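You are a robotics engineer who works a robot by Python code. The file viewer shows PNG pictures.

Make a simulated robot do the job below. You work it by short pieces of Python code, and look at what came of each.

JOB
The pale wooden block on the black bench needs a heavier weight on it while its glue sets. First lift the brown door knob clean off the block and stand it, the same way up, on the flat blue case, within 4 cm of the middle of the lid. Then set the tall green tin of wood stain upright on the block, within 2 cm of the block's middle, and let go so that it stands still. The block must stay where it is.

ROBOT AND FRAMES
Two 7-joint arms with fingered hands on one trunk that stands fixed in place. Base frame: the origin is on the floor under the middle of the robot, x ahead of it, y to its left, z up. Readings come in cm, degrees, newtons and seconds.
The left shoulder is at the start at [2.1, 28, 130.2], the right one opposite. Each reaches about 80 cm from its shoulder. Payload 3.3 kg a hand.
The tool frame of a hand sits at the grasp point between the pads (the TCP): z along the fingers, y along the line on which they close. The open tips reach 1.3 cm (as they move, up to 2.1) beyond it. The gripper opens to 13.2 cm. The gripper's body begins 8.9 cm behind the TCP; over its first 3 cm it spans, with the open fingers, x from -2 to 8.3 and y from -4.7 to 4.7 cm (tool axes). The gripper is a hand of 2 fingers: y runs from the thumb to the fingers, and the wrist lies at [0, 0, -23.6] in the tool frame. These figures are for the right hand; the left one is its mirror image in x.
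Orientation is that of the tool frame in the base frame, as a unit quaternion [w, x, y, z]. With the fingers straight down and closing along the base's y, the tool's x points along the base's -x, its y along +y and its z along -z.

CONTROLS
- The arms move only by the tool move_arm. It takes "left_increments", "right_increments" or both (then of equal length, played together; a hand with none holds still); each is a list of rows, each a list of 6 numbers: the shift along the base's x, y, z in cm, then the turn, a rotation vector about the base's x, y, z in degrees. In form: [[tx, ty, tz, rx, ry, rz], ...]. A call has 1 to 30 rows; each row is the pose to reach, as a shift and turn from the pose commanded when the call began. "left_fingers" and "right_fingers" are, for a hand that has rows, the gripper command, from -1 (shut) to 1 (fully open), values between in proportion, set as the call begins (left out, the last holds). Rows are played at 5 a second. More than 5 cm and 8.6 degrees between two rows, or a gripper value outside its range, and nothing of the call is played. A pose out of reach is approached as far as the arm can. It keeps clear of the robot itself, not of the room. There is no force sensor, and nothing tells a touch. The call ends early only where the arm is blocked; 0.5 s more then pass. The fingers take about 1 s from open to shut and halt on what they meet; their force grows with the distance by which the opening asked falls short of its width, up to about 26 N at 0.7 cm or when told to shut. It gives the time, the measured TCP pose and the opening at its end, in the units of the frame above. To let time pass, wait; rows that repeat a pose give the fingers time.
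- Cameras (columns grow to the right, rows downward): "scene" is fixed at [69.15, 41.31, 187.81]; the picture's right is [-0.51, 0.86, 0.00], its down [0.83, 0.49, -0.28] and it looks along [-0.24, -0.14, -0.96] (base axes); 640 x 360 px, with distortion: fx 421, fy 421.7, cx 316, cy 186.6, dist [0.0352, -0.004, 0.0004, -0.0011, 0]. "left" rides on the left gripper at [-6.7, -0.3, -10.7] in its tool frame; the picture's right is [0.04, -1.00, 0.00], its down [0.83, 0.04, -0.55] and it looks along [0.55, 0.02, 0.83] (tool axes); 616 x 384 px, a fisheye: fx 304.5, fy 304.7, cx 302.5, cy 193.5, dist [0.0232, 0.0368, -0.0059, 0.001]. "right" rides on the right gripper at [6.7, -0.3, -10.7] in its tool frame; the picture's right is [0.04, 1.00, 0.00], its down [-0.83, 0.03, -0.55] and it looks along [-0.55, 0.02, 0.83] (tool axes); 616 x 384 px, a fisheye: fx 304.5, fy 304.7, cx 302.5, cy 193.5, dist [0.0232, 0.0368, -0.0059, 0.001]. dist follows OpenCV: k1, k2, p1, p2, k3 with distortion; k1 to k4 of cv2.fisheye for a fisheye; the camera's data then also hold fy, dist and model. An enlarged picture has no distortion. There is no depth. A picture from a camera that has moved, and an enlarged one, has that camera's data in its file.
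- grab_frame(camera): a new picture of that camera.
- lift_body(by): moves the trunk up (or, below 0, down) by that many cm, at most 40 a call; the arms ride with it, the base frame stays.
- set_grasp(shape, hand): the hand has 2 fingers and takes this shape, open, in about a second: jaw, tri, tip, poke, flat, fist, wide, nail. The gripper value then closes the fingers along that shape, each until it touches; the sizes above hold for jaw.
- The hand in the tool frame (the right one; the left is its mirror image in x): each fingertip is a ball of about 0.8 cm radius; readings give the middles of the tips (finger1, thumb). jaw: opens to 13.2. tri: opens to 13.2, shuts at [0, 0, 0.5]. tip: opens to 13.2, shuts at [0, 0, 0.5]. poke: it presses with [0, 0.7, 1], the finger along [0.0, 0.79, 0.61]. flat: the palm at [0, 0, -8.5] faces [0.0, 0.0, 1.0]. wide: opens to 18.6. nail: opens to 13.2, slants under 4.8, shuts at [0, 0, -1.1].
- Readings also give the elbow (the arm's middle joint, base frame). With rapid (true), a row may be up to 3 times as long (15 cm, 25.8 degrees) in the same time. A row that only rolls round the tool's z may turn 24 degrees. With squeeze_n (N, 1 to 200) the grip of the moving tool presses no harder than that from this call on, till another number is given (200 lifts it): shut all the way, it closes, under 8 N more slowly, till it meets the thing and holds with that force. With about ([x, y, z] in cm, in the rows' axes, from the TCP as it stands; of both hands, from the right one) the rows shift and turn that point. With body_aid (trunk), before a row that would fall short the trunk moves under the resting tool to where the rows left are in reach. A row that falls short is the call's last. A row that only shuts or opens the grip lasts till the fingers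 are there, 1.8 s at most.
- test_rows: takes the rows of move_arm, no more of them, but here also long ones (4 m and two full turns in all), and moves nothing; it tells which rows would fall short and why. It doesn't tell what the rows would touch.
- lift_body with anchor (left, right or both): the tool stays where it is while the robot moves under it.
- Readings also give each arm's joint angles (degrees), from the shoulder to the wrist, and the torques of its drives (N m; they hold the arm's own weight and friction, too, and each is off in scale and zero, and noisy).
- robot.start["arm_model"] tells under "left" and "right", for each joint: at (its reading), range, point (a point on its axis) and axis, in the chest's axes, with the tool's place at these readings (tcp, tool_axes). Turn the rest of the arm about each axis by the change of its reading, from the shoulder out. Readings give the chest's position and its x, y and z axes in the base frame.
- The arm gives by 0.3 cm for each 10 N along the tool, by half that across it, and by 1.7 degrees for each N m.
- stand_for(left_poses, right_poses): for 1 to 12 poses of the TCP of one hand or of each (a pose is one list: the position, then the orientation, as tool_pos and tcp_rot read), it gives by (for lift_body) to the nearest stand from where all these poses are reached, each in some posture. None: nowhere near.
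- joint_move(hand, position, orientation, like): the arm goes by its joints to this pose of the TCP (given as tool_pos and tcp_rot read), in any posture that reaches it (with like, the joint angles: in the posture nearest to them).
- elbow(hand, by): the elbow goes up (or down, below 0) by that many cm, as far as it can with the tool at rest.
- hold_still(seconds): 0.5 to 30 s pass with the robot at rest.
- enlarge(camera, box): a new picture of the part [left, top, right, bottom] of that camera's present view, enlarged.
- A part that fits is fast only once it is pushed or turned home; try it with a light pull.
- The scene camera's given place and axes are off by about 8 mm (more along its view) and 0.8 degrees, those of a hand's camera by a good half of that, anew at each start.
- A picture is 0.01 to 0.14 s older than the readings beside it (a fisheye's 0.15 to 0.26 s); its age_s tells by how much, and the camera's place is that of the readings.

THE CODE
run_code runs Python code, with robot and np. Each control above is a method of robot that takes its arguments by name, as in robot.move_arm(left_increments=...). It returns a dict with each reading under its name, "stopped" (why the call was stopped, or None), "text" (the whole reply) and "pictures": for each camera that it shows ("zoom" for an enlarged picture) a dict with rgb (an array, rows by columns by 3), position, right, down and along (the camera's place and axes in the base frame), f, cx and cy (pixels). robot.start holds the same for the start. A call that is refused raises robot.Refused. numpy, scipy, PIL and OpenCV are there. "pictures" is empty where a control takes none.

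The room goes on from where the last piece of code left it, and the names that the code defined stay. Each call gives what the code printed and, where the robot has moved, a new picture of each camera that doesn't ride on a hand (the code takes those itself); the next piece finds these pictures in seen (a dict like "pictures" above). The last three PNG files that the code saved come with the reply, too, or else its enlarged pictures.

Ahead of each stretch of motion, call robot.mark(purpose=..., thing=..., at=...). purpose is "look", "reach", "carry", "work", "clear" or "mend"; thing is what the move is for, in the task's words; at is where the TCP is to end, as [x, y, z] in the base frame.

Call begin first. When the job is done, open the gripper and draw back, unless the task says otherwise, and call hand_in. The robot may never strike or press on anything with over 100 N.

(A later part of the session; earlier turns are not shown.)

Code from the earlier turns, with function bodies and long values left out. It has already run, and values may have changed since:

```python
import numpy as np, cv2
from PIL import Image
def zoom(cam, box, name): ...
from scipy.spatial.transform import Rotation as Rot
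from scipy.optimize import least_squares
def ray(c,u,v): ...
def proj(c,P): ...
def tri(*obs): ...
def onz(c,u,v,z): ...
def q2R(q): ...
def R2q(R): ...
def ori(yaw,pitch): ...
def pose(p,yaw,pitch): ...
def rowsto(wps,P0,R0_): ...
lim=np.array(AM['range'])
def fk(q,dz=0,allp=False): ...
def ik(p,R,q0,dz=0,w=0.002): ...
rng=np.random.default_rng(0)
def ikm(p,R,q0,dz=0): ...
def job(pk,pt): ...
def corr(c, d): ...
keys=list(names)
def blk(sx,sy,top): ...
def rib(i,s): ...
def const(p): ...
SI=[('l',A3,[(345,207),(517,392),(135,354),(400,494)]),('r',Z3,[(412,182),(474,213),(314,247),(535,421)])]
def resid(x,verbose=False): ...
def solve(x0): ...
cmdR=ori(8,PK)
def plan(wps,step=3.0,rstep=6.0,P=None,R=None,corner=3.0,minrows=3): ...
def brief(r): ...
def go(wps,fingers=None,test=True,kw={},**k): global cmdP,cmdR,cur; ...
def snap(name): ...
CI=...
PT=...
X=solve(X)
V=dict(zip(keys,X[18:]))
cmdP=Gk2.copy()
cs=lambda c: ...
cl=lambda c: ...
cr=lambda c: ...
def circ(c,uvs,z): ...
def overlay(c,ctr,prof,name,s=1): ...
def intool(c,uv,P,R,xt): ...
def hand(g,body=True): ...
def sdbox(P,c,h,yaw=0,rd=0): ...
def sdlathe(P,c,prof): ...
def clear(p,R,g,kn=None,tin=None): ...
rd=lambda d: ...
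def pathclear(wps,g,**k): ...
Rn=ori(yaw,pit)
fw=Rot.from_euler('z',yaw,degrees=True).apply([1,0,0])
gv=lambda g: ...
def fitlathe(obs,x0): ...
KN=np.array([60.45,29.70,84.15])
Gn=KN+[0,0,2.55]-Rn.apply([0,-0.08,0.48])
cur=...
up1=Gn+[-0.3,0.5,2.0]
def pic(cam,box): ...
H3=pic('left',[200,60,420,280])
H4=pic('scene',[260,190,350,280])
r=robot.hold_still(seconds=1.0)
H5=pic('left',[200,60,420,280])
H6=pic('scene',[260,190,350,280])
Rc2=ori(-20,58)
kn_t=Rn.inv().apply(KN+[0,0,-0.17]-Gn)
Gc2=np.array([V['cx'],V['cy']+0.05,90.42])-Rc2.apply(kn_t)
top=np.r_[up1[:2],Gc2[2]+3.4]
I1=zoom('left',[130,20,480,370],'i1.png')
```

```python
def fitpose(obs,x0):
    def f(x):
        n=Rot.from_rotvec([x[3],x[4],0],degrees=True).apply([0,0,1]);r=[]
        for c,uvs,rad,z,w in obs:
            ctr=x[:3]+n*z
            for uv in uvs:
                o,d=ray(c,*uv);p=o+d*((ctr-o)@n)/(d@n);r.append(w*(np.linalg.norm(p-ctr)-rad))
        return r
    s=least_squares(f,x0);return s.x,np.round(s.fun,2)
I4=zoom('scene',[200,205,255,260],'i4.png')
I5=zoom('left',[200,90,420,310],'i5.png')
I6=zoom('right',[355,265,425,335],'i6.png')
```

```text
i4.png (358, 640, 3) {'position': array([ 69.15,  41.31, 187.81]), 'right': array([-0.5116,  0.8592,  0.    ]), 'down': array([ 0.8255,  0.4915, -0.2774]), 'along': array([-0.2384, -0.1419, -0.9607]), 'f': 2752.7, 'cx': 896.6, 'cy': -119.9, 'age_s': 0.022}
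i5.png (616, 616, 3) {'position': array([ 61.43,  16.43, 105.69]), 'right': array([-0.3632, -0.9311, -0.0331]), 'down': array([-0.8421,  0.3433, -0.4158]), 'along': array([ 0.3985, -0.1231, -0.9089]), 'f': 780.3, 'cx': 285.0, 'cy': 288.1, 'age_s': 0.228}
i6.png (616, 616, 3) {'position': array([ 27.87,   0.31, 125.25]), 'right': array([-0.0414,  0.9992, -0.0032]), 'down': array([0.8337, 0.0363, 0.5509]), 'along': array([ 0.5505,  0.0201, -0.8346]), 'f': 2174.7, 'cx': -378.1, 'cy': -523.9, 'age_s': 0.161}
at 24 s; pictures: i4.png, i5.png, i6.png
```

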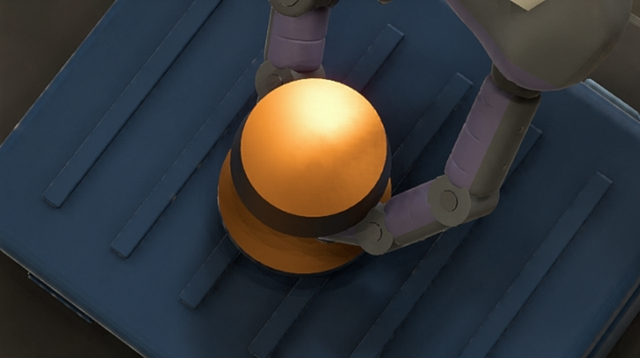

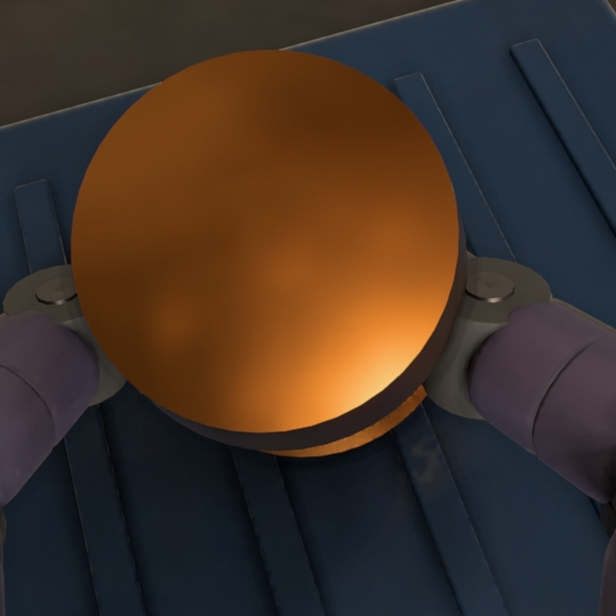

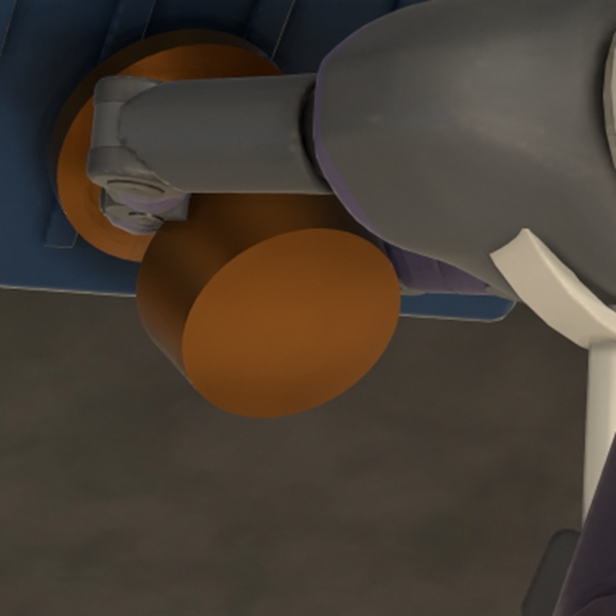

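```python
obs=[(cl(I5),[(71,245),(459,235),(265,50),(262,432)],2.41,6.28,1),(cl(I5),[(275,451),(400,402)],2.71,4.55,1),(cl(I5),[(305,457),(400,425)],3.02,.55,1),
 (cs(I4),[(241,147),(387,147),(314,78),(313,217)],2.41,6.28,1),(cs(I4),[(231,160),(311,237)],2.71,4.55,1),(cs(I4),[(218,192),(303,273)],3.02,.55,1),
 (cr(I6),[(182,350),(401,293),(320,228),(267,417)],2.41,6.28,.5),(cr(I6),[(57,175),(200,43),(120,260)],3.02,.55,.5)]
x,res=fitpose(obs,[67,14.6,91.4,0,-15]);print(x.round(2),res)
nk=Rot.from_rotvec([x[3],x[4],0],degrees=True);print(nk.apply([0,0,1]))
t=np.linspace(0,2*np.pi,36);print('lowest',(x[:3]+nk.apply(np.stack([3.02*np.cos(t),3.02*np.sin(t),0*t],1)))[:,2].min())
# lid height in this hand view, from the ribs' known layout
ribs=[(5,1,(90,267)),(4,1,(164,246)),(1,1,(371,186)),(0,1,(435,169)),(4,-1,(229,560)),(3,-1,(322,526)),(2,-1,(414,492))]
for i,s,uv in ribs: print(rib(i,s)(V).round(2),onz(cl(I1),*uv,V['cz']))
s=least_squares(lambda d:np.concatenate([proj(cl(I1),rib(i,s)(V)+d)[0]-uv for i,s,uv in ribs]),np.zeros(3));print(s.x,s.fun.round(1))
```

```text
[ 67.55  14.15  91.55 -10.19 -13.04] [ 0.01 -0.05 -0.11  0.03  0.04 -0.05  0.05  0.01  0.06 -0.07 -0.01  0.01
  0.03 -0.03  0.03 -0.01 -0.02  0.   -0.   -0.01 -0.06 -0.07  0.07]
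[-0.2243898   0.17543894  0.95857728]
lowest 90.69511485580888
[73.54 22.   90.54] [73.43 21.97 90.54]
[73.33 18.86 90.54] [73.22 18.82 90.54]
[72.71  9.43 90.54] [72.67  9.4  90.54]
[72.5   6.28 90.54] [72.41  6.34 90.54]
[61.24 19.66 90.54] [61.15 19.66 90.54]
[61.04 16.52 90.54] [60.97 16.61 90.54]
[60.83 13.37 90.54] [60.79 13.46 90.54]
[-0.06377858  0.02814898 -0.05278441] [-1.   0.2 -1.5  0.4 -1.   1.6  0.1  0.1 -0.9 -0.9  1.8 -1.   1.6  0.3]
at 24 s; pictures: none, as the robot has not moved
```

```python
base_t=cmdR.inv().apply(x[:3]-cmdP)
def setdown(fr):
    dR=Rot.from_rotvec(-fr*np.array([x[3],x[4],0]),degrees=True);R=dR*cmdR
    rest=3.02*np.sin(np.radians(16.5*(1-fr)))
    return [(np.array([66.95,14.6,z])-R.apply(base_t),R) for z in (91.15+rest*.5,90.42)]
for fr in (1,.85,.7):
    w=setdown(fr);rows=plan(w,step=.6,rstep=4,corner=.4)
    print(fr,len(rows),w[1][0].round(2),robot.test_rows(left_increments=rows)['text'].split('\n')[0],ikm(*w[1],np.array(cur['left_joint angles']))[0].round(0), rd(clear(*w[1],13,kn=(66.95,14.6,90.5))))
```

```text
1 9 [66.69 14.73 93.47] every row is in reach [  84.    6. -125.   45.  -23.   -5. -151.] {'case': 1.13, 'block': 14.73, 'bench': 7.31, 'knob': 2.93, 'tin': 33.43}
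0.85 8 [66.59 14.81 93.45] every row is in reach [  84.    8. -125.   49.  -20.   -8. -151.] {'case': 1.22, 'block': 14.61, 'bench': 7.4, 'knob': 3.12, 'tin': 32.95}
0.7 8 [66.49 14.9  93.43] every row is in reach [  83.   10. -125.   52.  -16.  -11. -152.] {'case': 1.31, 'block': 14.48, 'bench': 7.49, 'knob': 3.31, 'tin': 32.49}
at 24 s; pictures: scene
```

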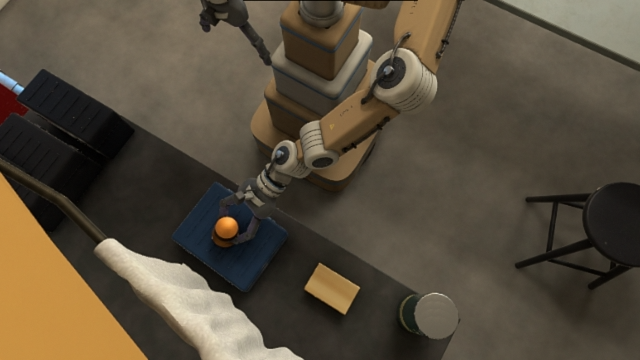

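```python
w=setdown(1)
robot.mark(purpose='carry',thing='brown door knob',at=[float(a) for a in w[1][0]])
go(w,step=.6,rstep=4,corner=.4)
J1=zoom('scene',[200,205,255,260],'j1.png')
J2=zoom('left',[200,90,420,310],'j2.png')
J3=zoom('right',[355,265,425,335],'j3.png')
```

```text
9 rows
stopped None | t 27.5 | pos [66.69, 14.71, 93.41] rot [0.36, 0.183, 0.915, -0.025] gap 2.1 tips [[0.0, 1.83, 0.52], [0.01, -1.9, 0.49]]
  q [84.0, 7.4, -122.8, 47.7, -24.3, -7.1, -152.8] tau [23.3, -1.49, 3.47, -3.31, 0.86, -0.38, 0.01] elbow [30.85, 29.36, 125.45] chest [0.79, 0.14, 130.3]
j1.png (358, 640, 3) {'position': array([ 69.15,  41.31, 187.81]), 'right': array([-0.5116,  0.8592,  0.    ]), 'down': array([ 0.8255,  0.4915, -0.2774]), 'along': array([-0.2384, -0.1419, -0.9607]), 'f': 2752.7, 'cx': 896.6, 'cy': -119.9, 'age_s': 0.03}
j2.png (616, 616, 3) {'position': array([ 64.18,  14.28, 105.93]), 'right': array([-0.3806, -0.9181, -0.1108]), 'down': array([-0.9076,  0.3938, -0.1454]), 'along': array([ 0.177 ,  0.0452, -0.9831]), 'f': 780.3, 'cx': 285.0, 'cy': 288.1, 'age_s': 0.203}
j3.png (616, 616, 3) {'position': array([ 27.87,   0.33, 125.24]), 'right': array([-0.0415,  0.9992, -0.0033]), 'down': array([0.8338, 0.0364, 0.5508]), 'along': array([ 0.5505,  0.0201, -0.8346]), 'f': 2174.7, 'cx': -378.1, 'cy': -523.9, 'age_s': 0.169}
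at 28 s; pictures: scene, j1.png, j2.png, j3.png
```

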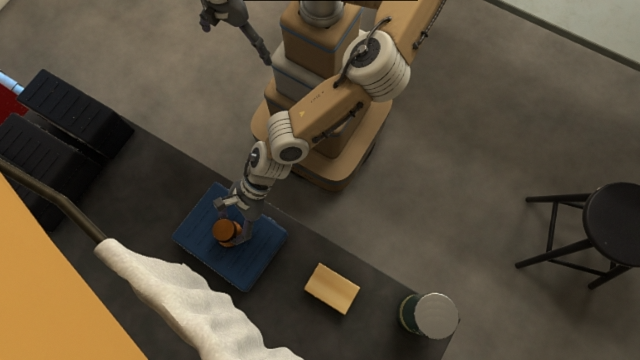

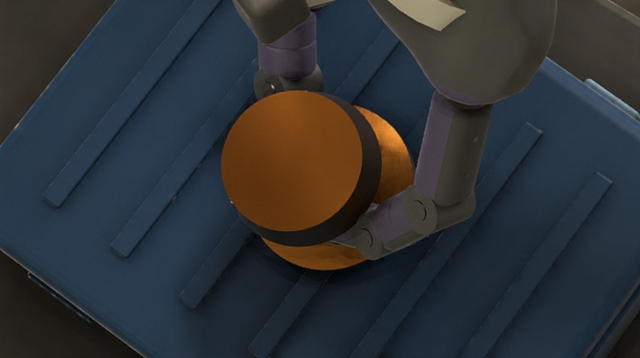

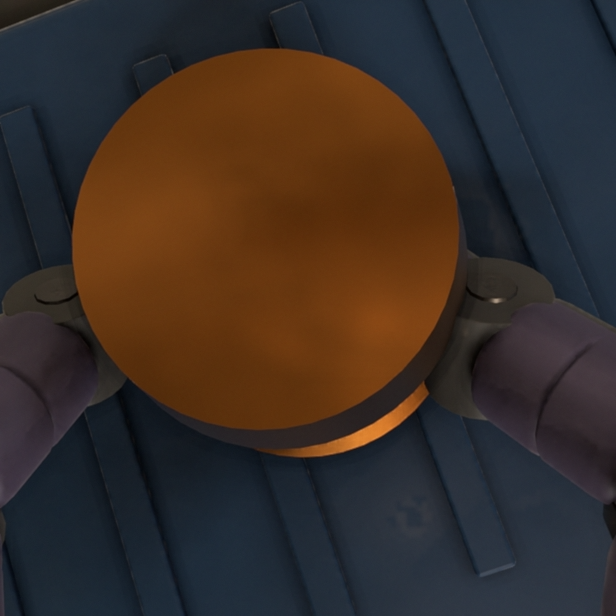

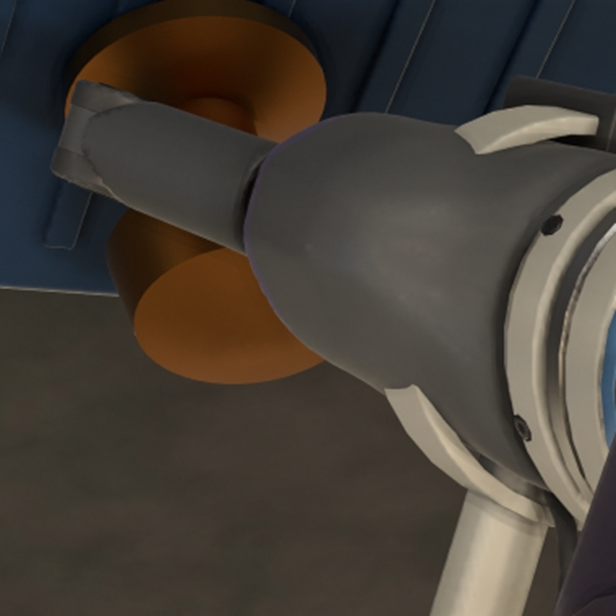

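```python
TN=np.array([V['nx'],V['ny'],V['tz']]);BL=np.array([65.1,41.5,V['bz']])
def tinpose(base,yaw,h=13.8,zc=-3.6,pit=90):
    R=ori(yaw,pit);return np.array(base)+[0,0,h]-R.apply([0,0,zc]),R
def tjob(y1,y2):
    p,R=tinpose(TN,y1);p2,R2=tinpose(BL,y2)
    return [(p-11*R.apply([0,0,1]),R),(p,R),(p+[0,0,7],R),(p2+[0,0,3],R2),(p2,R2),(p2-11*R2.apply([0,0,1]),R2)]
for name,q0 in (('A',[80,60,-120,80,30,-40,-160]),('B',[30,20,20,80,-10,-40,100])):
  for dz in (-8,-14,-20,-28):
    for y1,y2 in ((30,10),(40,25)):
        q=np.array(q0,float);out=[];E=0
        for p,R in tjob(y1,y2):
            q,e=ikm(p,R,q,dz);out.append(q);E=max(E,e)
        out=np.array(out)
        print(name,dz,y1,y2,'err',round(E,2),'min',out.min(0).round(0),'max',out.max(0).round(0))
for g in (4,5,5.5,6,7):
    H,r_=hand(g,False)
    for zc in (-3.0,-3.6,-4.0):
        d=np.hypot(H[:,1],H[:,2]-zc)-r_-4.1
        print(g,zc,'finger',[d[i*7:i*7+7].min().round(2) for i in range(3)],'thumb',[d[23+i*7:23+i*7+7].min().round(2) for i in range(3)])
```

```text
A -8 30 10 err 25.79 min [  71.   40. -146.   51.   28.  -60. -171.] max [  94.   57. -127.   94.   58.  -42. -155.]
A -8 40 25 err 5.23 min [  74.   30. -146.   51.  -55.  -91. -171.] max [  94.   52. -126.   96.   54.  -54.  -85.]
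A -14 30 10 err 21.03 min [  84.   44. -146.   65.   21.  -60. -171.] max [ 108.   62. -130.  107.   44.  -44. -160.]
A -14 40 25 err 9.02 min [  86.   36. -146.   65.  -53.  -90. -171.] max [ 101.   56. -123.  105.   43.  -57.  -99.]
A -20 30 10 err 17.51 min [  96.   48. -146.   74.   10.  -62. -171.] max [ 119.   69. -129.  115.   26.  -44. -161.]
A -20 40 25 err 6.24 min [  97.   39. -146.   73.  -49.  -88. -171.] max [ 109.   60. -110.  111.   32.  -57. -117.]
A -28 30 10 err 6.71 min [ 110.   50. -146.   80.   -6.  -62. -171.] max [ 133.   77. -125.  119.    8.  -41. -156.]
A -28 40 25 err 0.02 min [ 110.   21. -141.   78.  -81.  -78. -154.] max [ 131.   64. -118.  110.   -3.  -53.  -60.]
B -8 30 10 err 0.0 min [  7.  11.   2.  56.  -0. -24.  94.] max [ 32.  19.  21. 104.   9.  -2. 101.]
B -8 40 25 err 0.0 min [ 13.   9. -22.  52.  21. -25.  88.] max [ 36.  18.  12.  98.  47.  -2. 100.]
B -14 30 10 err 0.0 min [ 10.  12.   4.  68.  -2. -36.  93.] max [ 36.  21.  21. 112.   7. -14. 102.]
B -14 40 25 err 0.0 min [ 15.  11. -21.  64.  21. -35.  78.] max [ 39.  19.  11. 105.  50. -14.  96.]
B -20 30 10 err 0.0 min [ 15.  12.   5.  75.  -4. -47.  91.] max [ 42.  22.  22. 117.   5. -25. 103.]
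B -20 40 25 err 0.0 min [ 21.   8. -19.  72.  21. -43.  67.] max [ 45.  21.  11. 110.  54. -24.  92.]
B -28 30 10 err 0.0 min [ 25.  12.   6.  80. -16. -62.  89.] max [ 52.  24.  23. 119.   2. -37. 107.]
B -28 40 25 err 0.0 min [ 32.   1. -16.  77.  22. -50.  45.] max [ 55.  21.  12. 112.  63. -35.  88.]
4 -3.0 finger [np.float64(0.05), np.float64(-0.65), np.float64(-0.63)] thumb [np.float64(0.46), np.float64(-1.18), np.float64(-1.06)]
4 -3.6 finger [np.float64(-0.19), np.float64(-0.49), np.float64(-0.27)] thumb [np.float64(0.15), np.float64(-0.93), np.float64(-0.81)]
4 -4.0 finger [np.float64(-0.36), np.float64(-0.38), np.float64(-0.03)] thumb [np.float64(-0.05), np.float64(-0.73), np.float64(-0.61)]
5 -3.0 finger [np.float64(0.26), np.float64(-0.29), np.float64(-0.27)] thumb [np.float64(0.6), np.float64(-0.84), np.float64(-0.72)]
5 -3.6 finger [np.float64(-0.02), np.float64(-0.17), np.float64(0.06)] thumb [np.float64(0.29), np.float64(-0.62), np.float64(-0.5)]
5 -4.0 finger [np.float64(-0.2), np.float64(-0.09), np.float64(0.28)] thumb [np.float64(0.06), np.float64(-0.44), np.float64(-0.32)]
5.5 -3.0 finger [np.float64(0.37), np.float64(-0.11), np.float64(-0.09)] thumb [np.float64(0.67), np.float64(-0.68), np.float64(-0.56)]
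5.5 -3.6 finger [np.float64(0.07), np.float64(-0.0), np.float64(0.23)] thumb [np.float64(0.34), np.float64(-0.47), np.float64(-0.35)]
5.5 -4.0 finger [np.float64(-0.11), np.float64(0.06), np.float64(0.45)] thumb [np.float64(0.11), np.float64(-0.29), np.float64(-0.17)]
6 -3.0 finger [np.float64(0.47), np.float64(0.07), np.float64(0.09)] thumb [np.float64(0.73), np.float64(-0.51), np.float64(-0.39)]
6 -3.6 finger [np.float64(0.16), np.float64(0.16), np.float64(0.4)] thumb [np.float64(0.39), np.float64(-0.31), np.float64(-0.19)]
6 -4.0 finger [np.float64(-0.04), np.float64(0.21), np.float64(0.61)] thumb [np.float64(0.16), np.float64(-0.15), np.float64(-0.02)]
7 -3.0 finger [np.float64(0.62), np.float64(0.4), np.float64(0.47)] thumb [np.float64(0.83), np.float64(-0.17), np.float64(-0.05)]
7 -3.6 finger [np.float64(0.3), np.float64(0.45), np.float64(0.75)] thumb [np.float64(0.46), np.float64(0.01), np.float64(0.13)]
7 -4.0 finger [np.float64(0.07), np.float64(0.49), np.float64(0.94)] thumb [np.float64(0.23), np.float64(0.14), np.float64(0.29)]
at 28 s; pictures: none, as the robot has not moved
```

```python
zt=cmdR.apply([0,0,1])
outP=np.array([51.,30.,111.5]);outR=ori(0,58)
w=[(cmdP-9*zt,cmdR),(outP,outR)]
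rows=[[0,0,0,0,0,0]]+plan(w,step=3.6,corner=4)
t=robot.test_rows(left_increments=rows)['text'].split('\n')[0];print(t,pathclear(w,13.2,kn=(66.95,14.6,90.5),corner=4))
if 'every row' in t:
    robot.mark(purpose='clear',thing='brown door knob',at=[float(a) for a in outP])
    cur=robot.move_arm(left_increments=rows,left_fingers=1);brief(cur);cmdP=outP.copy();cmdR=outR
    K1=zoom('scene',[165,175,295,300],'k1.png')
    K2=zoom('right',[300,200,460,330],'k2.png')
    qn=np.array(cur['left_joint angles'])
    Gt,Rt=tinpose(TN,28);preT=Gt-11.5*Rt.apply([0,0,1])
    for seed in ([20,20,20,100,0,-30,100],[15,35,-5,100,10,-30,125]):
        qB,e=ik(preT+[0,0,13],Rt,np.array(seed,float));print(qB.round(0),e,preT)
        for s in np.linspace(0,1,11):
            a,b,c=fk(qn+(qB-qn)*s,0,True);print('   ',a.round(0),b.apply([0,0,1]).round(2),b.apply([0,1,0]).round(2),c[3].round(0),rd(clear(a,b,13.2))['tin'])
```

```text
every row is in reach {'case': 1.34, 'block': 14.66, 'bench': 7.52, 'knob': 3.08, 'tin': 21.18}
stopped None | t 32.7 | pos [51.04, 29.92, 111.42] rot [0.484, -0.002, 0.875, 0.0] gap 13.08 tips [[0.0, 7.26, 0.54], [-0.01, -7.49, 0.43]]
  q [114.2, 51.6, -120.7, 128.8, -50.2, -50.8, -115.7] tau [13.31, -4.11, 4.5, -1.26, 0.28, -0.56, 0.07] elbow [21.04, 49.25, 136.81] chest [0.57, 0.15, 130.01]
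k1.png (358, 640, 3) {'position': array([ 69.15,  41.31, 187.81]), 'right': array([-0.5116,  0.8592,  0.    ]), 'down': array([ 0.8255,  0.4915, -0.2774]), 'along': array([-0.2384, -0.1419, -0.9607]), 'f': 1212.9, 'cx': 566.3, 'cy': 33.2, 'age_s': 0.016}
k2.png (616, 616, 3) {'position': array([ 27.86,   0.32, 125.24]), 'right': array([-0.0417,  0.9992, -0.0034]), 'down': array([0.8337, 0.0366, 0.5509]), 'along': array([ 0.5506,  0.02  , -0.8346]), 'f': 1008.6, 'cx': 8.8, 'cy': 34.1, 'age_s': 0.155}
[  7.  15.  23. 102.   3. -25.  99.] 0.00017049459097381455 [52.71814292 57.3884107  98.07107367]
    [ 51.  30. 112.] [ 0.85  0.   -0.53] [-0.  1. -0.] [ 21.  49. 137.] 21.6
    [ 52.  21. 113.] [ 0.84 -0.2  -0.5 ] [-0.11  0.85 -0.52] [ 23.  48. 134.] 30.39
    [ 52.  13. 116.] [ 0.81 -0.39 -0.44] [-0.27  0.42 -0.87] [ 25.  46. 131.] 41.01
    [ 52.   7. 120.] [ 0.78 -0.53 -0.33] [-0.47 -0.15 -0.87] [ 26.  45. 127.] 44.27
    [ 53.   5. 124.] [ 0.77 -0.62 -0.18] [-0.61 -0.61 -0.5 ] [ 26.  43. 123.] 44.98
    [ 54.   5. 129.] [ 0.78 -0.62 -0.03] [-0.61 -0.78  0.12] [ 25.  42. 119.] 43.95
    [ 57.  10. 132.] [ 0.84 -0.53  0.11] [-0.45 -0.57  0.69] [ 24.  41. 115.] 40.9
    [ 60.  19. 132.] [ 0.91 -0.36  0.2 ] [-0.23 -0.07  0.97] [ 21.  40. 111.] 35.92
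    [ 62.  31. 128.] [ 0.97 -0.11  0.2 ] [-0.12  0.49  0.86] [ 17.  39. 108.] 29.68
    [ 60.  44. 120.] [0.98 0.18 0.13] [-0.22  0.86  0.47] [ 13.  38. 105.] 19.27
    [ 53.  57. 111.] [ 0.88  0.47 -0.  ] [-0.47  0.88 -0.  ] [  8.  37. 103.] 8.3
[  2.  36.   1. 101.  23. -27. 117.] 0.0002891995652714802 [52.71814292 57.3884107  98.07107367]
    [ 51.  30. 112.] [ 0.85  0.   -0.53] [-0.  1. -0.] [ 21.  49. 137.] 21.6
    [ 51.  23. 112.] [ 0.83 -0.17 -0.52] [-0.18  0.82 -0.55] [ 23.  49. 134.] 28.87
    [ 52.  17. 113.] [ 0.82 -0.32 -0.48] [-0.38  0.32 -0.87] [ 24.  48. 130.] 38.02
    [ 53.  13. 115.] [ 0.81 -0.44 -0.39] [-0.54 -0.28 -0.79] [ 24.  47. 127.] 40.26
    [ 54.  11. 117.] [ 0.82 -0.5  -0.28] [-0.57 -0.75 -0.35] [ 23.  47. 123.] 39.87
    [ 56.  12. 120.] [ 0.86 -0.49 -0.16] [-0.43 -0.86  0.27] [ 22.  46. 119.] 38.29
    [ 59.  17. 121.] [ 0.91 -0.4  -0.06] [-0.2  -0.57  0.79] [ 20.  46. 116.] 35.44
    [ 61.  24. 121.] [ 0.97 -0.25  0.01] [-0.02 -0.03  1.  ] [ 17.  46. 112.] 31.51
    [ 61.  34. 119.] [ 1.   -0.04  0.04] [-0.01  0.53  0.85] [ 14.  45. 110.] 25.57
    [ 59.  45. 115.] [0.98 0.21 0.03] [-0.2   0.87  0.46] [ 10.  45. 108.] 14.2
    [ 53.  57. 111.] [ 0.88  0.47 -0.  ] [-0.47  0.88 -0.  ] [  6.  45. 107.] 8.3
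at 33 s; pictures: scene, k1.png, k2.png
```

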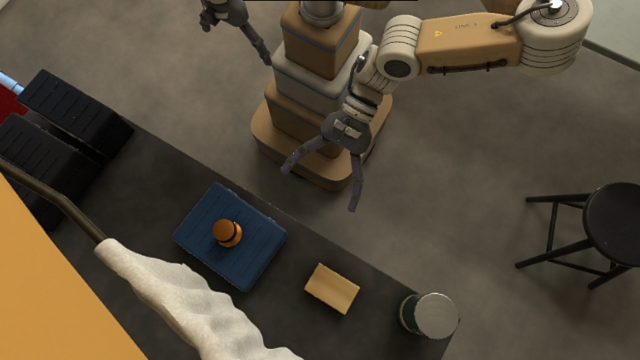

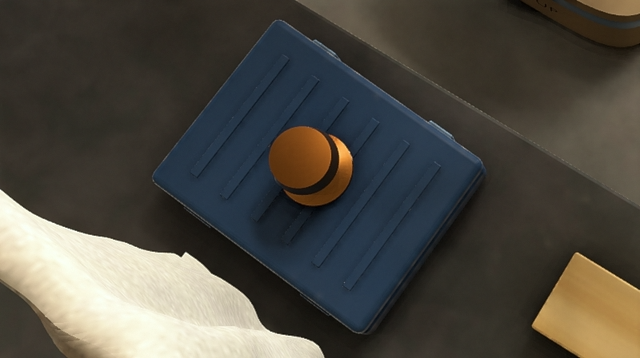

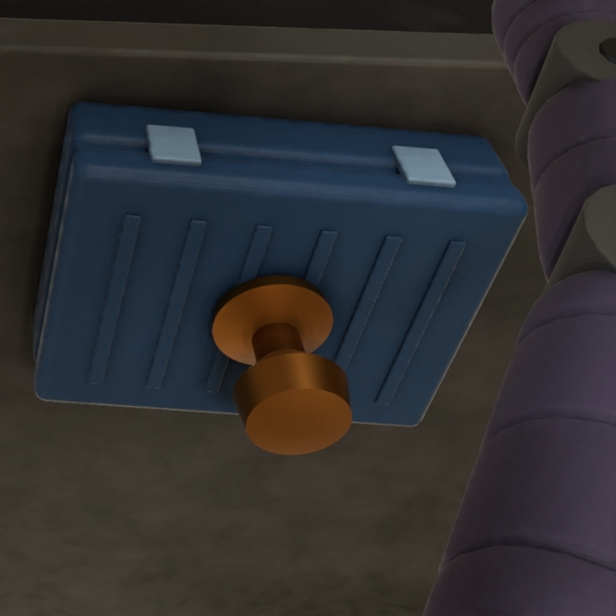

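```python
FL=Rot.from_euler('z',180,degrees=True)
hiT=preT+[0,0,13]
def rollrows(p1,R1,roll,n):
    rows=[]
    w_=np.minimum(1,np.minimum((np.arange(n)+.8)/2.5,(n-np.arange(n)-.3)/3.5));u=np.cumsum(w_)/w_.sum()
    rv=(R1*cmdR.inv()).as_rotvec()
    for s in u:
        R=Rot.from_rotvec(rv*s)*cmdR*Rot.from_euler('z',roll*s,degrees=True)
        rows.append([round(float(a),3) for a in np.r_[(p1-cmdP)*s,(R*cmdR.inv()).as_rotvec(degrees=True)]])
    return rows
for roll in (0,180,-180):
    try: print(roll,robot.test_rows(left_increments=rollrows(hiT,Rt,roll,27))['text'])
    except robot.Refused as e: print(roll,e)
for nm,R in (('up',Rt),('flip',Rt*FL)):
    res=[]
    for k in range(40):
        q,e=ik(hiT,R,rng.uniform(lim[:,0],lim[:,1]))
        if e<.05:
            path=np.array([fk(qn+(q-qn)*s)[0] for s in np.linspace(0,1,15)])
            d=(hiT-cmdP)/np.linalg.norm(hiT-cmdP);tt=np.clip((path-cmdP)@d,0,np.linalg.norm(hiT-cmdP))
            dev=np.linalg.norm(path-cmdP-tt[:,None]*d,axis=1).max()
            res.append((round(dev,1),round(path[:,2].min(),1),q.round(0),fk(q,0,True)[2][3].round(0)))
    res.sort(key=lambda r:r[0]);print(nm)
    for r in res[::max(1,len(res)//9)]: print('  ',*r)
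for dz in (-10,-14,-18):
  for q0 in ([80,60,-120,80,30,-40,20],[40,50,-50,90,30,-30,-20]):
    q=np.array(q0,float);out=[];E=0
    for p,R in tjob(28,10):
        q,e=ikm(p,R*FL,q,dz);out.append(q);E=max(E,e)
    out=np.array(out);print(dz,round(E,2),out.min(0).round(0),out.max(0).round(0))
```

```text
0 left hand would fall short: row 13, 14, 15, 16, 17, 18, 19, 20, 21, 22, 23, 24, 25, 26, 27 (row 13: joint 3, 7 at its end (1 is at the shoulder); short by 1.2 cm and 2.0 degrees; another posture of the arm reaches the last pose; with body_aid the robot looks for a place from which the rows are in reach)
left fingertips at the last pose, as now bent (base frame): [[49.7, 64.1, 111.1], [56.7, 51.0, 111.1]]
180 left hand would fall short: row 7, 8, 9, 10, 11, 12, 13, 14, 15, 16, 17, 18, 19, 20, 21, 22, 23, 24, 25, 26, 27 (row 7: joint 3, 7 at its end (1 is at the shoulder); short by 0.6 cm and 3.0 degrees; another posture of the arm reaches the last pose; with body_aid the robot looks for a place from which the rows are in reach)
left fingertips at the last pose, as now bent (base frame): [[56.6, 51.2, 111.1], [49.6, 64.2, 111.1]]
-180 left hand would fall short: row 25, 26, 27 (row 25: joint 3, 7 at its end (1 is at the shoulder); short by 0.5 cm and 175.0 degrees; another posture of the arm reaches the last pose; with body_aid the robot looks for a place from which the rows are in reach)
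left fingertips at the last pose, as now bent (base frame): [[56.6, 51.2, 111.1], [49.6, 64.2, 111.1]]
up
   6.4 108.6 [  85.   65. -142.   96.   67.  -55.  168.] [ 16.  54. 127.]
   6.6 108.8 [  76.   68. -128.   96.   65.  -52.  163.] [ 14.  54. 125.]
   6.9 109.1 [ 52.  70. -96.  97.  59. -46. 155.] [ 12.  55. 122.]
   6.9 109.1 [  56.   70. -101.   97.   60.  -47.  156.] [ 12.  55. 123.]
   7.5 109.8 [ 22.  66. -54.  98.  51. -40. 145.] [  9.  54. 118.]
   8.7 110.1 [ 16.  63. -44.  99.  48. -38. 142.] [  8.  53. 116.]
   14.4 110.9 [  4.  49. -16. 100.  36. -31. 129.] [  6.  50. 111.]
   25.4 111.1 [  4.  25.  12. 102.  13. -26. 108.] [  6.  41. 104.]
   29.8 111.1 [  7.  16.  22. 102.   4. -25. 100.] [  8.  37. 103.]
   32.5 111.1 [  9.  10.  28. 102.  -2. -25.  95.] [  9.  35. 102.]
   34.7 111.1 [ 12.   6.  34. 102.  -7. -25.  91.] [ 10.  32. 102.]
   39.9 111.1 [ 20.  -4.  47. 102. -18. -26.  81.] [ 14.  28. 103.]
   58.9 111.1 [ 61. -16. 106.  98. -54. -42.  44.] [ 27.  22. 115.]
   65.5 111.1 [ 78. -10. 131.  96. -66. -53.  28.] [ 30.  25. 122.]
flip
   6.7 109.0 [  63.   70. -111.   97.   62.  -49.  -21.] [ 13.  54. 124.]
   6.8 109.1 [  59.   70. -105.   97.   61.  -48.  -23.] [ 12.  55. 123.]
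   6.9 109.1 [ 53.  70. -96.  97.  60. -47. -25.] [ 12.  55. 122.]
   9.9 110.3 [ 12.  60. -36.  99.  45. -36. -41.] [  8.  53. 115.]
   13.7 110.9 [  4.  51. -18. 100.  37. -32. -50.] [  6.  50. 111.]
   15.5 111.1 [  3.  47. -12. 101.  34. -31. -53.] [  6.  49. 110.]
   17.3 111.1 [  2.  43.  -7. 101.  30. -29. -57.] [  6.  48. 109.]
   22.2 111.1 [  2.  32.   5. 101.  20. -27. -66.] [  6.  44. 106.]
   24.1 111.1 [  3.  28.   9. 102.  16. -26. -70.] [  6.  42. 105.]
   39.8 111.1 [ 20.  -4.  47. 102. -18. -26. -99.] [ 14.  28. 103.]
-10 0.0 [ 38.  44. -91.  56.  26. -43. -43.] [ 58.  66. -69. 104.  60. -26.  -8.]
-10 0.0 [ 18.  40. -51.  57.  22. -36. -49.] [ 45.  60. -43. 105.  50. -17. -28.]
-14 0.0 [ 45.  48. -94.  65.  20. -47. -41.] [ 63.  71. -72. 110.  56. -31.  -8.]
-14 0.0 [ 21.  43. -52.  65.  17. -42. -47.] [ 49.  66. -44. 110.  48. -24. -27.]
-18 0.0 [ 53.  51. -95.  71.  13. -50. -36.] [ 68.  76. -74. 114.  50. -34.  -8.]
-18 0.0 [ 26.  46. -54.  72.  11. -49. -42.] [ 54.  72. -44. 114.  44. -29. -24.]
at 33 s; pictures: scene
```

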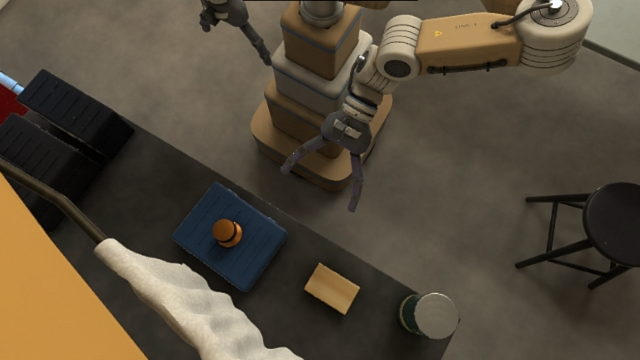

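```python
Rt2=Rt*FL
qB,e=ik(hiT,Rt2,np.array([35,68,-70,98,56,-43,-30.]));print(qB.round(0),e)
_hand=hand
def hand(g,body=True):
    P,r=_hand(g,body)
    if body: P=np.vstack([P,[-6.7,-.3,-10.9],[-4,-.3,-12]]);r=np.r_[r,1.9,1.5]
    return P,r
KN=np.array([66.95,14.6,90.5])
m={}
for s in np.linspace(0,1,31):
    a,b=fk(qn+(qB-qn)*s);c=clear(a,b,13.2)
    for k in c: m[k]=min(m.get(k,99),c[k])
print(rd(m), rd(clear(preT,Rt2,13.2)), rd(clear(Gt,Rt2,13.2)))
if min(m.values())>4:
    robot.mark(purpose='reach',thing='tall green tin of wood stain',at=[float(a) for a in hiT])
    cur=robot.joint_move(hand='left',position=[float(a) for a in hiT],orientation=R2q(Rt2),like=[float(a) for a in qB]);brief(cur)
    cmdP=hiT.copy();cmdR=Rt2
    if not cur['stopped'] and np.linalg.norm(np.array(cur['left_tool_pos'])-hiT)<.5:
        robot.mark(purpose='reach',thing='tall green tin of wood stain',at=[float(a) for a in preT])
        cur=robot.lift_body(by=-13);print(cur['text'])
    L6=snap('l6.png')
```

```text
[ 34.  69. -71.  98.  55. -43. -31.] 1.7125009710493805e-05
{'case': 12.52, 'block': 16.41, 'bench': 17.5, 'knob': 15.46, 'tin': 6.74} {'case': 24.96, 'block': 10.9, 'bench': 12.26, 'knob': 34.24, 'tin': 5.58} {'case': 26.06, 'block': 11.53, 'bench': 5.5, 'knob': 36.09, 'tin': 0.38}
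stopped None | t 35.5 | pos [52.73, 57.43, 111.09] rot [-0.171, 0.686, 0.171, 0.686] gap 13.08 tips [[0.05, 7.42, 0.46], [-0.01, -7.49, 0.43]]
  q [31.8, 69.1, -68.3, 99.5, 55.4, -42.7, -32.3] tau [10.26, 10.63, 4.42, 1.91, 0.86, 0.48, -0.02] elbow [9.74, 54.09, 119.56] chest [0.59, 0.32, 130.07]
clock: 37.6
left_tool_pos: [52.79, 57.32, 98.06]
left_tcp_rot: [-0.171, 0.686, 0.17, 0.686]
left_finger_gap: 13.08
left_shape: jaw
left_fingertips: [[0.05, 7.42, 0.46], [-0.01, -7.49, 0.43]]
left_joint angles: [11.8, 61.8, -36.5, 101.6, 47.8, -37.2, -42.3]
left_joint torques: [8.94, 13.29, 4.7, 4.08, 0.77, 0.46, 0.03]
left_elbow: [7.63, 52.88, 102.53]
right_tool_pos: [34.83, 0.6, 101.46]
right_tcp_rot: [-0.001, 0.0, 1.0, -0.002]
right_finger_gap: 13.19
right_shape: jaw
right_fingertips: [[0.01, 7.4, 0.47], [0.03, -7.34, 0.49]]
right_joint angles: [123.3, -12.1, -96.6, 77.0, -84.1, 32.9, 89.0]
right_joint torques: [9.95, 2.28, 4.21, -2.49, 0.26, -0.12, -0.14]
right_elbow: [26.3, -19.33, 131.39]
trunk travel left (down, up): [-45.3, 30.8]
chest position: [1.09, 0.18, 117.19]
chest axes: [[0.9994, -0.0001, -0.0354], [0.0, 1.0, -0.0024], [0.0354, 0.0024, 0.9994]]
at 38 s; pictures: scene, l6.png
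```

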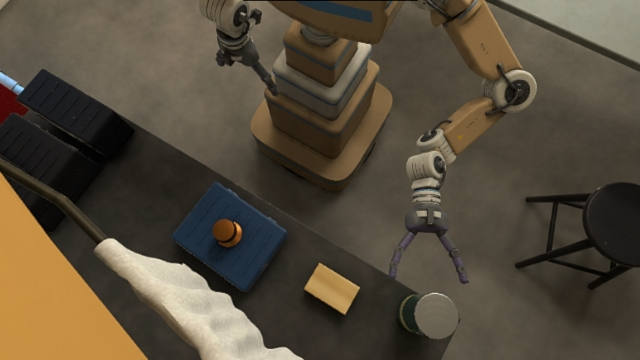

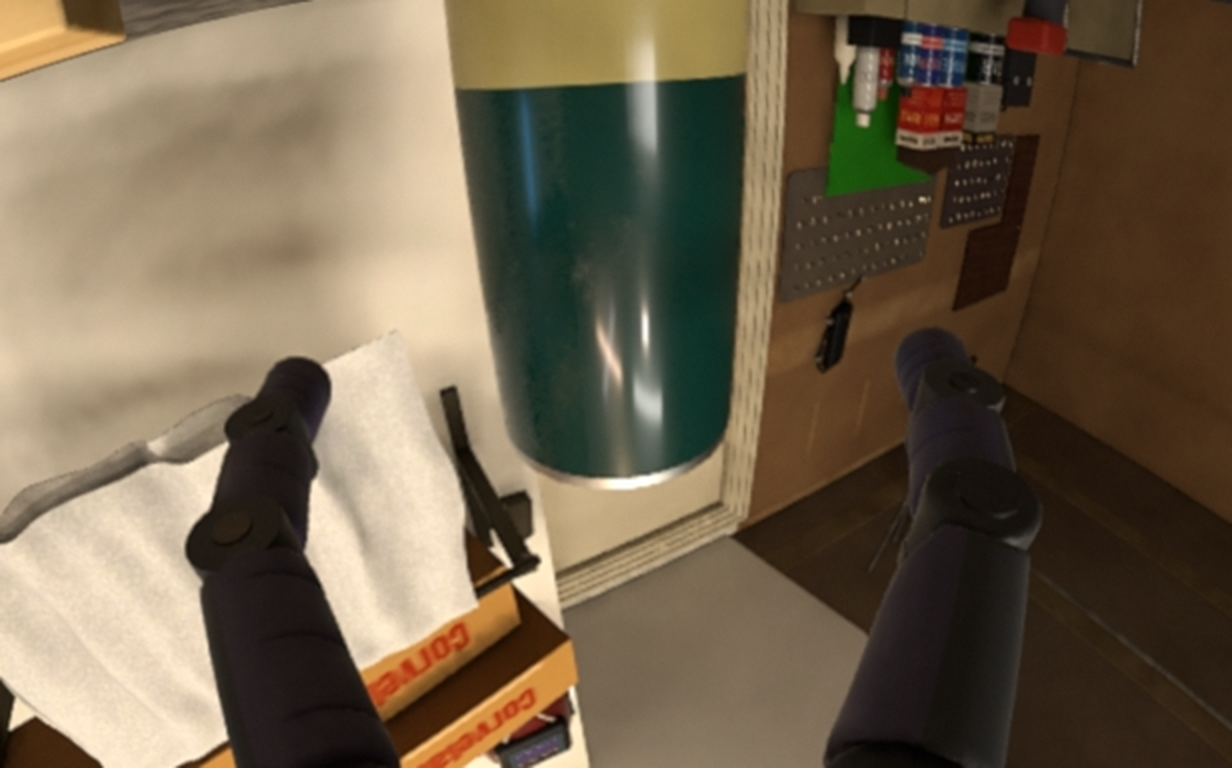

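```python
M1=zoom('left',[180,0,430,260],'m1.png')
M2=zoom('scene',[370,225,490,355],'m2.png')
tp=[(4.1,V['nz']-V['tz']),(4.1,V['nz']-V['tz']-.7),(4.1,6),(4.1,13.8),(4.1,0)]
overlay(cl(M1),TN,tp,'o4.png',1)
tips6=np.array(cur['left_tool_pos'])+q2R(cur['left_tcp_rot']).apply(cur['left_fingertips'])
print(tips6,proj(cs(M2),tips6))
```

```text
m1.png (616, 616, 3) {'position': array([43.15, 52.48, 91.39]), 'right': array([-0.4679,  0.8827,  0.0431]), 'down': array([-0.4712, -0.2904,  0.8329]), 'along': array([0.7478, 0.3694, 0.5518]), 'f': 615.0, 'cx': 301.0, 'cy': 471.8, 'age_s': 0.222}
m2.png (358, 640, 3) {'position': array([ 69.15,  41.31, 187.81]), 'right': array([-0.5116,  0.8592,  0.    ]), 'down': array([ 0.8255,  0.4915, -0.2774]), 'along': array([-0.2384, -0.1419, -0.9607]), 'f': 1170.2, 'cx': 4.5, 'cy': -106.1, 'age_s': 0.016}
[[56.67027095 50.97867524 98.09996988]
 [49.66341204 64.13979087 98.06042988]] [[215.32067869 139.18217083]
 [413.30968348 149.51823554]]
at 38 s; pictures: m1.png, m2.png, o4.png
```

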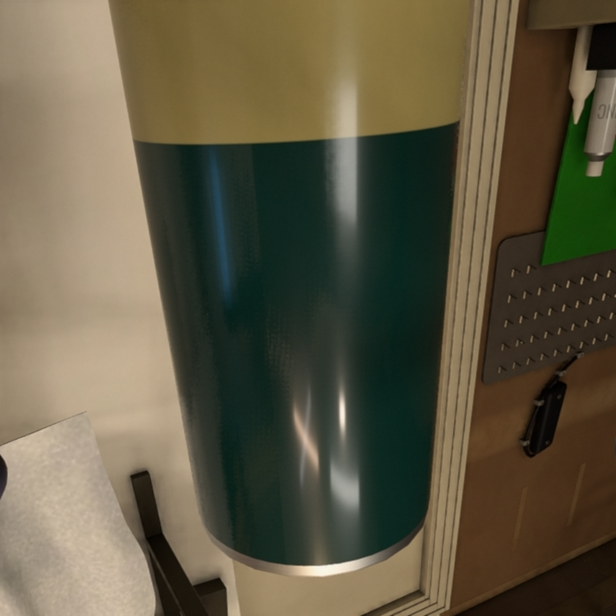

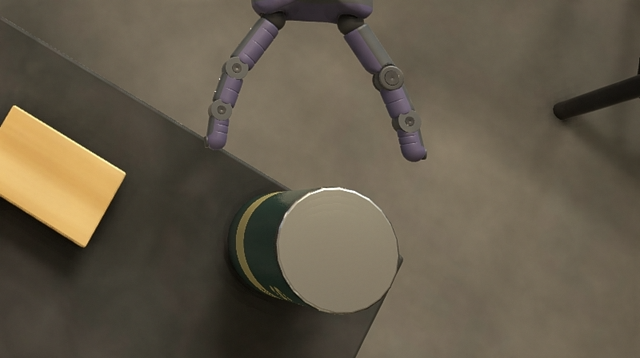

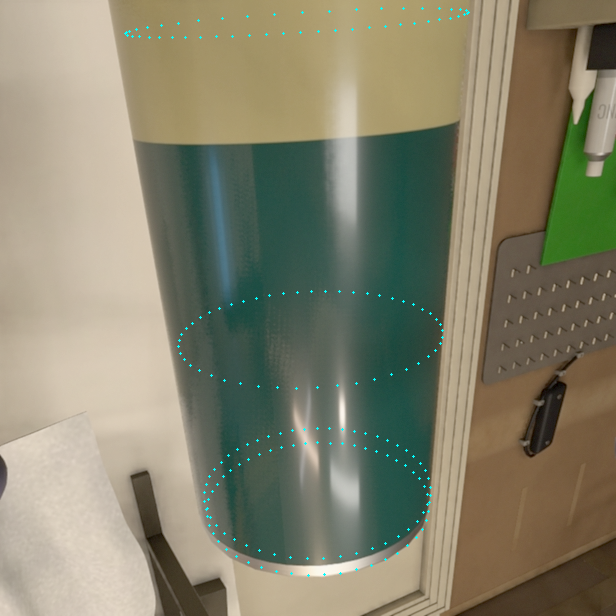

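```python
g=M1['rgb'].astype(float).sum(2)
sil=[]
for v in (170,250,330,400,470):
    row=np.convolve(g[v-2:v+3].mean(0),[1,0,-1],'same')
    u0=int(134+(v-141)*64/369);u1=int(459-(v-122)*28/368)
    a=u0-12+np.argmin(row[u0-12:u0+12]);b=u1-10+np.argmax(row[u1-10:u1+8]);sil+=[(int(a),v),(int(b),v)]
print(sil)
SI.append(('l',M1,sil))
CI.append(('l',M1,[(318,576)],('nx','ny','nz','nr')))
PT+=[('s',M2,(216,139),const(tips6[0]),2),('s',M2,(413,150),const(tips6[1]),2)]
X=solve(X);V2=dict(zip(keys,X[18:]))
TN=np.array([V2['nx'],V2['ny'],V2['tz']])
Gt,_=tinpose(TN,28,h=98.07-TN[2]);print(Gt,cmdP)
cmdP=preT.copy();cmdR=Rt2
BL=np.array([V2['bx'],V2['by'],V2['bz']])
Gb,Rb=tinpose(BL,10,h=98.07-TN[2]);Rb=Rb*FL
w=[(Gt,Rt2),(Gt+[0,0,7],Rt2),(Gb+[0,0,3],Rb),(Gb,Rb),(Gb-14*Rb.apply([0,0,1]),Rb)]
print(robot.test_rows(left_increments=[[float(x) for x in r] for r in rowsto(w,cmdP,cmdR)])['text'])
```

```text
[(138, 170), (456, 170), (152, 250), (449, 250), (166, 330), (443, 330), (179, 400), (437, 400), (191, 470), (432, 470)]
pt l (105, 211) [ 1.5 -0.1]
pt l (42, 473) [-0.7  2. ]
pt l (93, 497) [-1.6  0.3]
ci r (300, 173) -3.4
si r (412, 182) -4.7
cost 51.7544322859662 216
[[ 0.09 -0.58 -0.89 -0.84 -0.92  0.01]
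 [ 0.03 -0.25 -0.07  0.15 -0.35  0.28]
 [ 0.02  0.12 -0.54  0.48 -0.52 -0.01]]
{'bx': (65.15, 0.06), 'by': (41.47, 0.04), 'byaw': (-0.09, 0.2), 'bL': (10.96, 0.06), 'bW': (6.9, 0.05), 'bz': (88.24, 0.11), 'tz': (84.27, 0.14), 'kx': (65.12, 0.07), 'ky': (41.47, 0.04), 'kz': (94.52, 0.1), 'kr': (2.41, 0.03), 'kz2': (92.81, 0.18), 'kr2': (2.7, 0.05), 'kr3': (3.03, 0.06), 'kz3': (88.84, 0.21), 'cx': (66.98, 0.08), 'cy': (14.52, 0.06), 'cyaw': (-3.82, 0.18), 'cp': (3.15, 0.01), 'cl': (12.11, 0.05), 'cz': (90.52, 0.11), 'nx': (59.68, 0.07), 'ny': (61.0, 0.05), 'nz': (104.6, 0.08), 'nr': (4.07, 0.06), 'nrb': (4.17, 0.03), 'nr0': (3.97, 0.1)}
[62.85446273 62.68629011 98.07      ] [ 52.71814292  57.3884107  111.07107367]
every row is in reach
left fingertips at the last pose, as now bent (base frame): [[56.7, 32.5, 102.0], [54.1, 47.1, 102.0]]
at 38 s; pictures: scene
```

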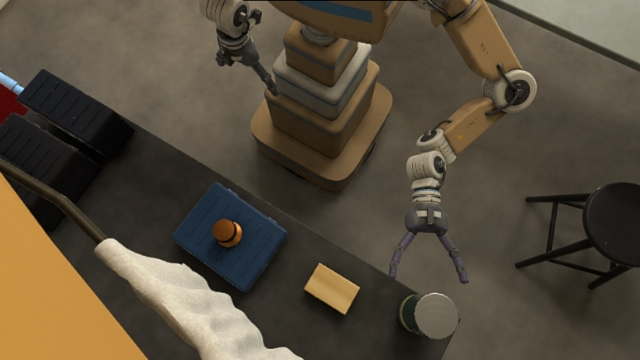

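```python
Gt,_=tinpose(TN,28,h=98.07-TN[2],zc=-3.45)
robot.mark(purpose='reach',thing='tall green tin of wood stain',at=[float(a) for a in Gt])
go([(Gt,Rt2)],step=2.2)
N1=zoom('scene',[375,255,485,360],'n1.png')
L7=snap('l7.png')
print(q2R(cur['left_tcp_rot']).inv().apply(TN+[0,0,13.8]-cur['left_tool_pos']))
```

```text
9 rows
stopped None | t 39.9 | pos [62.8, 62.47, 97.94] rot [-0.171, 0.688, 0.169, 0.685] gap 13.08 tips [[0.05, 7.42, 0.46], [-0.01, -7.49, 0.43]]
  q [33.8, 50.0, -35.9, 68.8, 25.4, -22.4, -34.9] tau [13.92, 11.76, 4.09, 4.51, 0.86, 0.34, 0.0] elbow [15.28, 49.13, 101.24] chest [1.02, 0.3, 117.04]
n1.png (358, 640, 3) {'position': array([ 69.15,  41.31, 187.81]), 'right': array([-0.5116,  0.8592,  0.    ]), 'down': array([ 0.8255,  0.4915, -0.2774]), 'along': array([-0.2384, -0.1419, -0.9607]), 'f': 1449.5, 'cx': -70.6, 'cy': -233.7, 'age_s': 0.026}
[ 0.12032385 -0.15486261 -3.45131579]
at 40 s; pictures: scene, n1.png, l7.png
```

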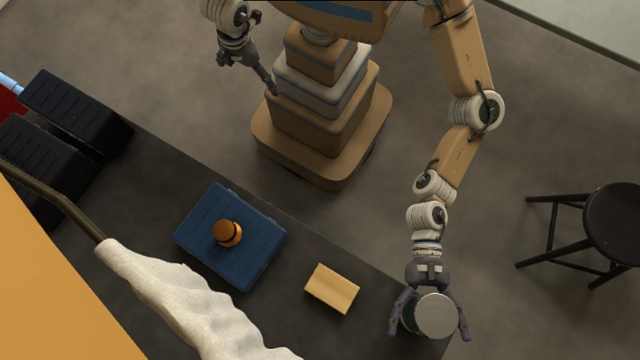

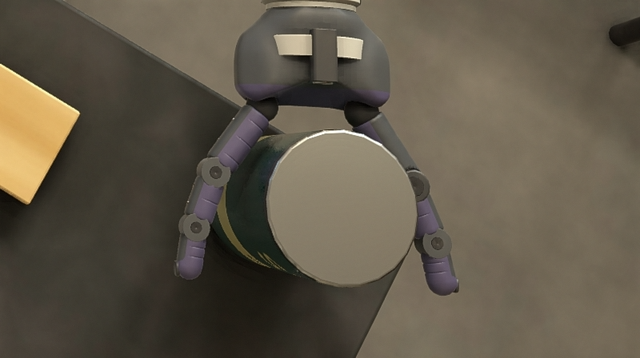

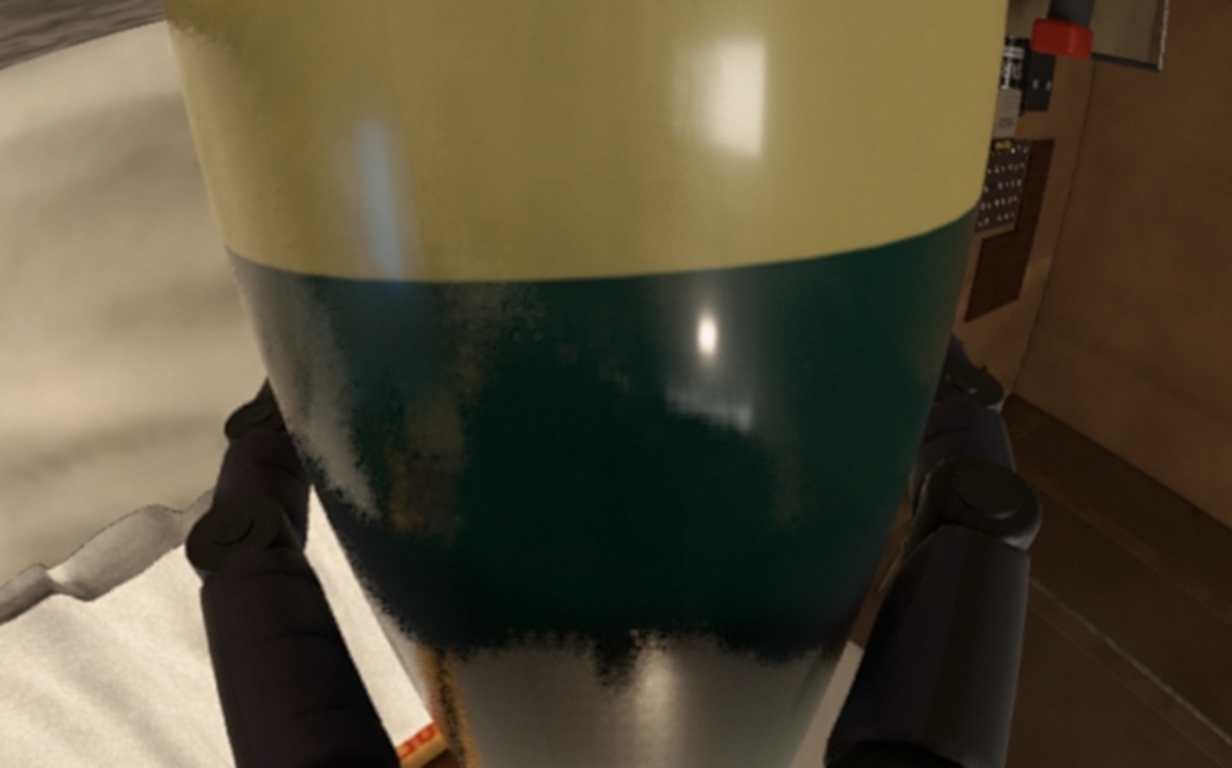

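```python
cur=robot.move_arm(left_increments=[[0,0,0,0,0,0]],left_fingers=-1,squeeze_n=40);brief(cur)
grip_t=cur
N2=zoom('scene',[375,255,485,360],'n2.png')
L8=snap('l8.png')
```

```text
stopped None | t 43.6 | pos [62.78, 62.65, 98.05] rot [-0.171, 0.687, 0.169, 0.685] gap 5.03 tips [[-0.01, 2.84, 0.29], [0.0, -3.56, 0.27]]
  q [33.8, 50.0, -35.9, 68.7, 25.3, -22.3, -34.9] tau [14.0, 9.65, 3.56, 5.12, 0.52, 0.75, 0.05] elbow [15.15, 49.18, 101.33] chest [1.02, 0.34, 117.05]
n2.png (358, 640, 3) {'position': array([ 69.15,  41.31, 187.81]), 'right': array([-0.5116,  0.8592,  0.    ]), 'down': array([ 0.8255,  0.4915, -0.2774]), 'along': array([-0.2384, -0.1419, -0.9607]), 'f': 1449.5, 'cx': -70.6, 'cy': -233.7, 'age_s': 0.016}
at 44 s; pictures: scene, n2.png, l8.png
```

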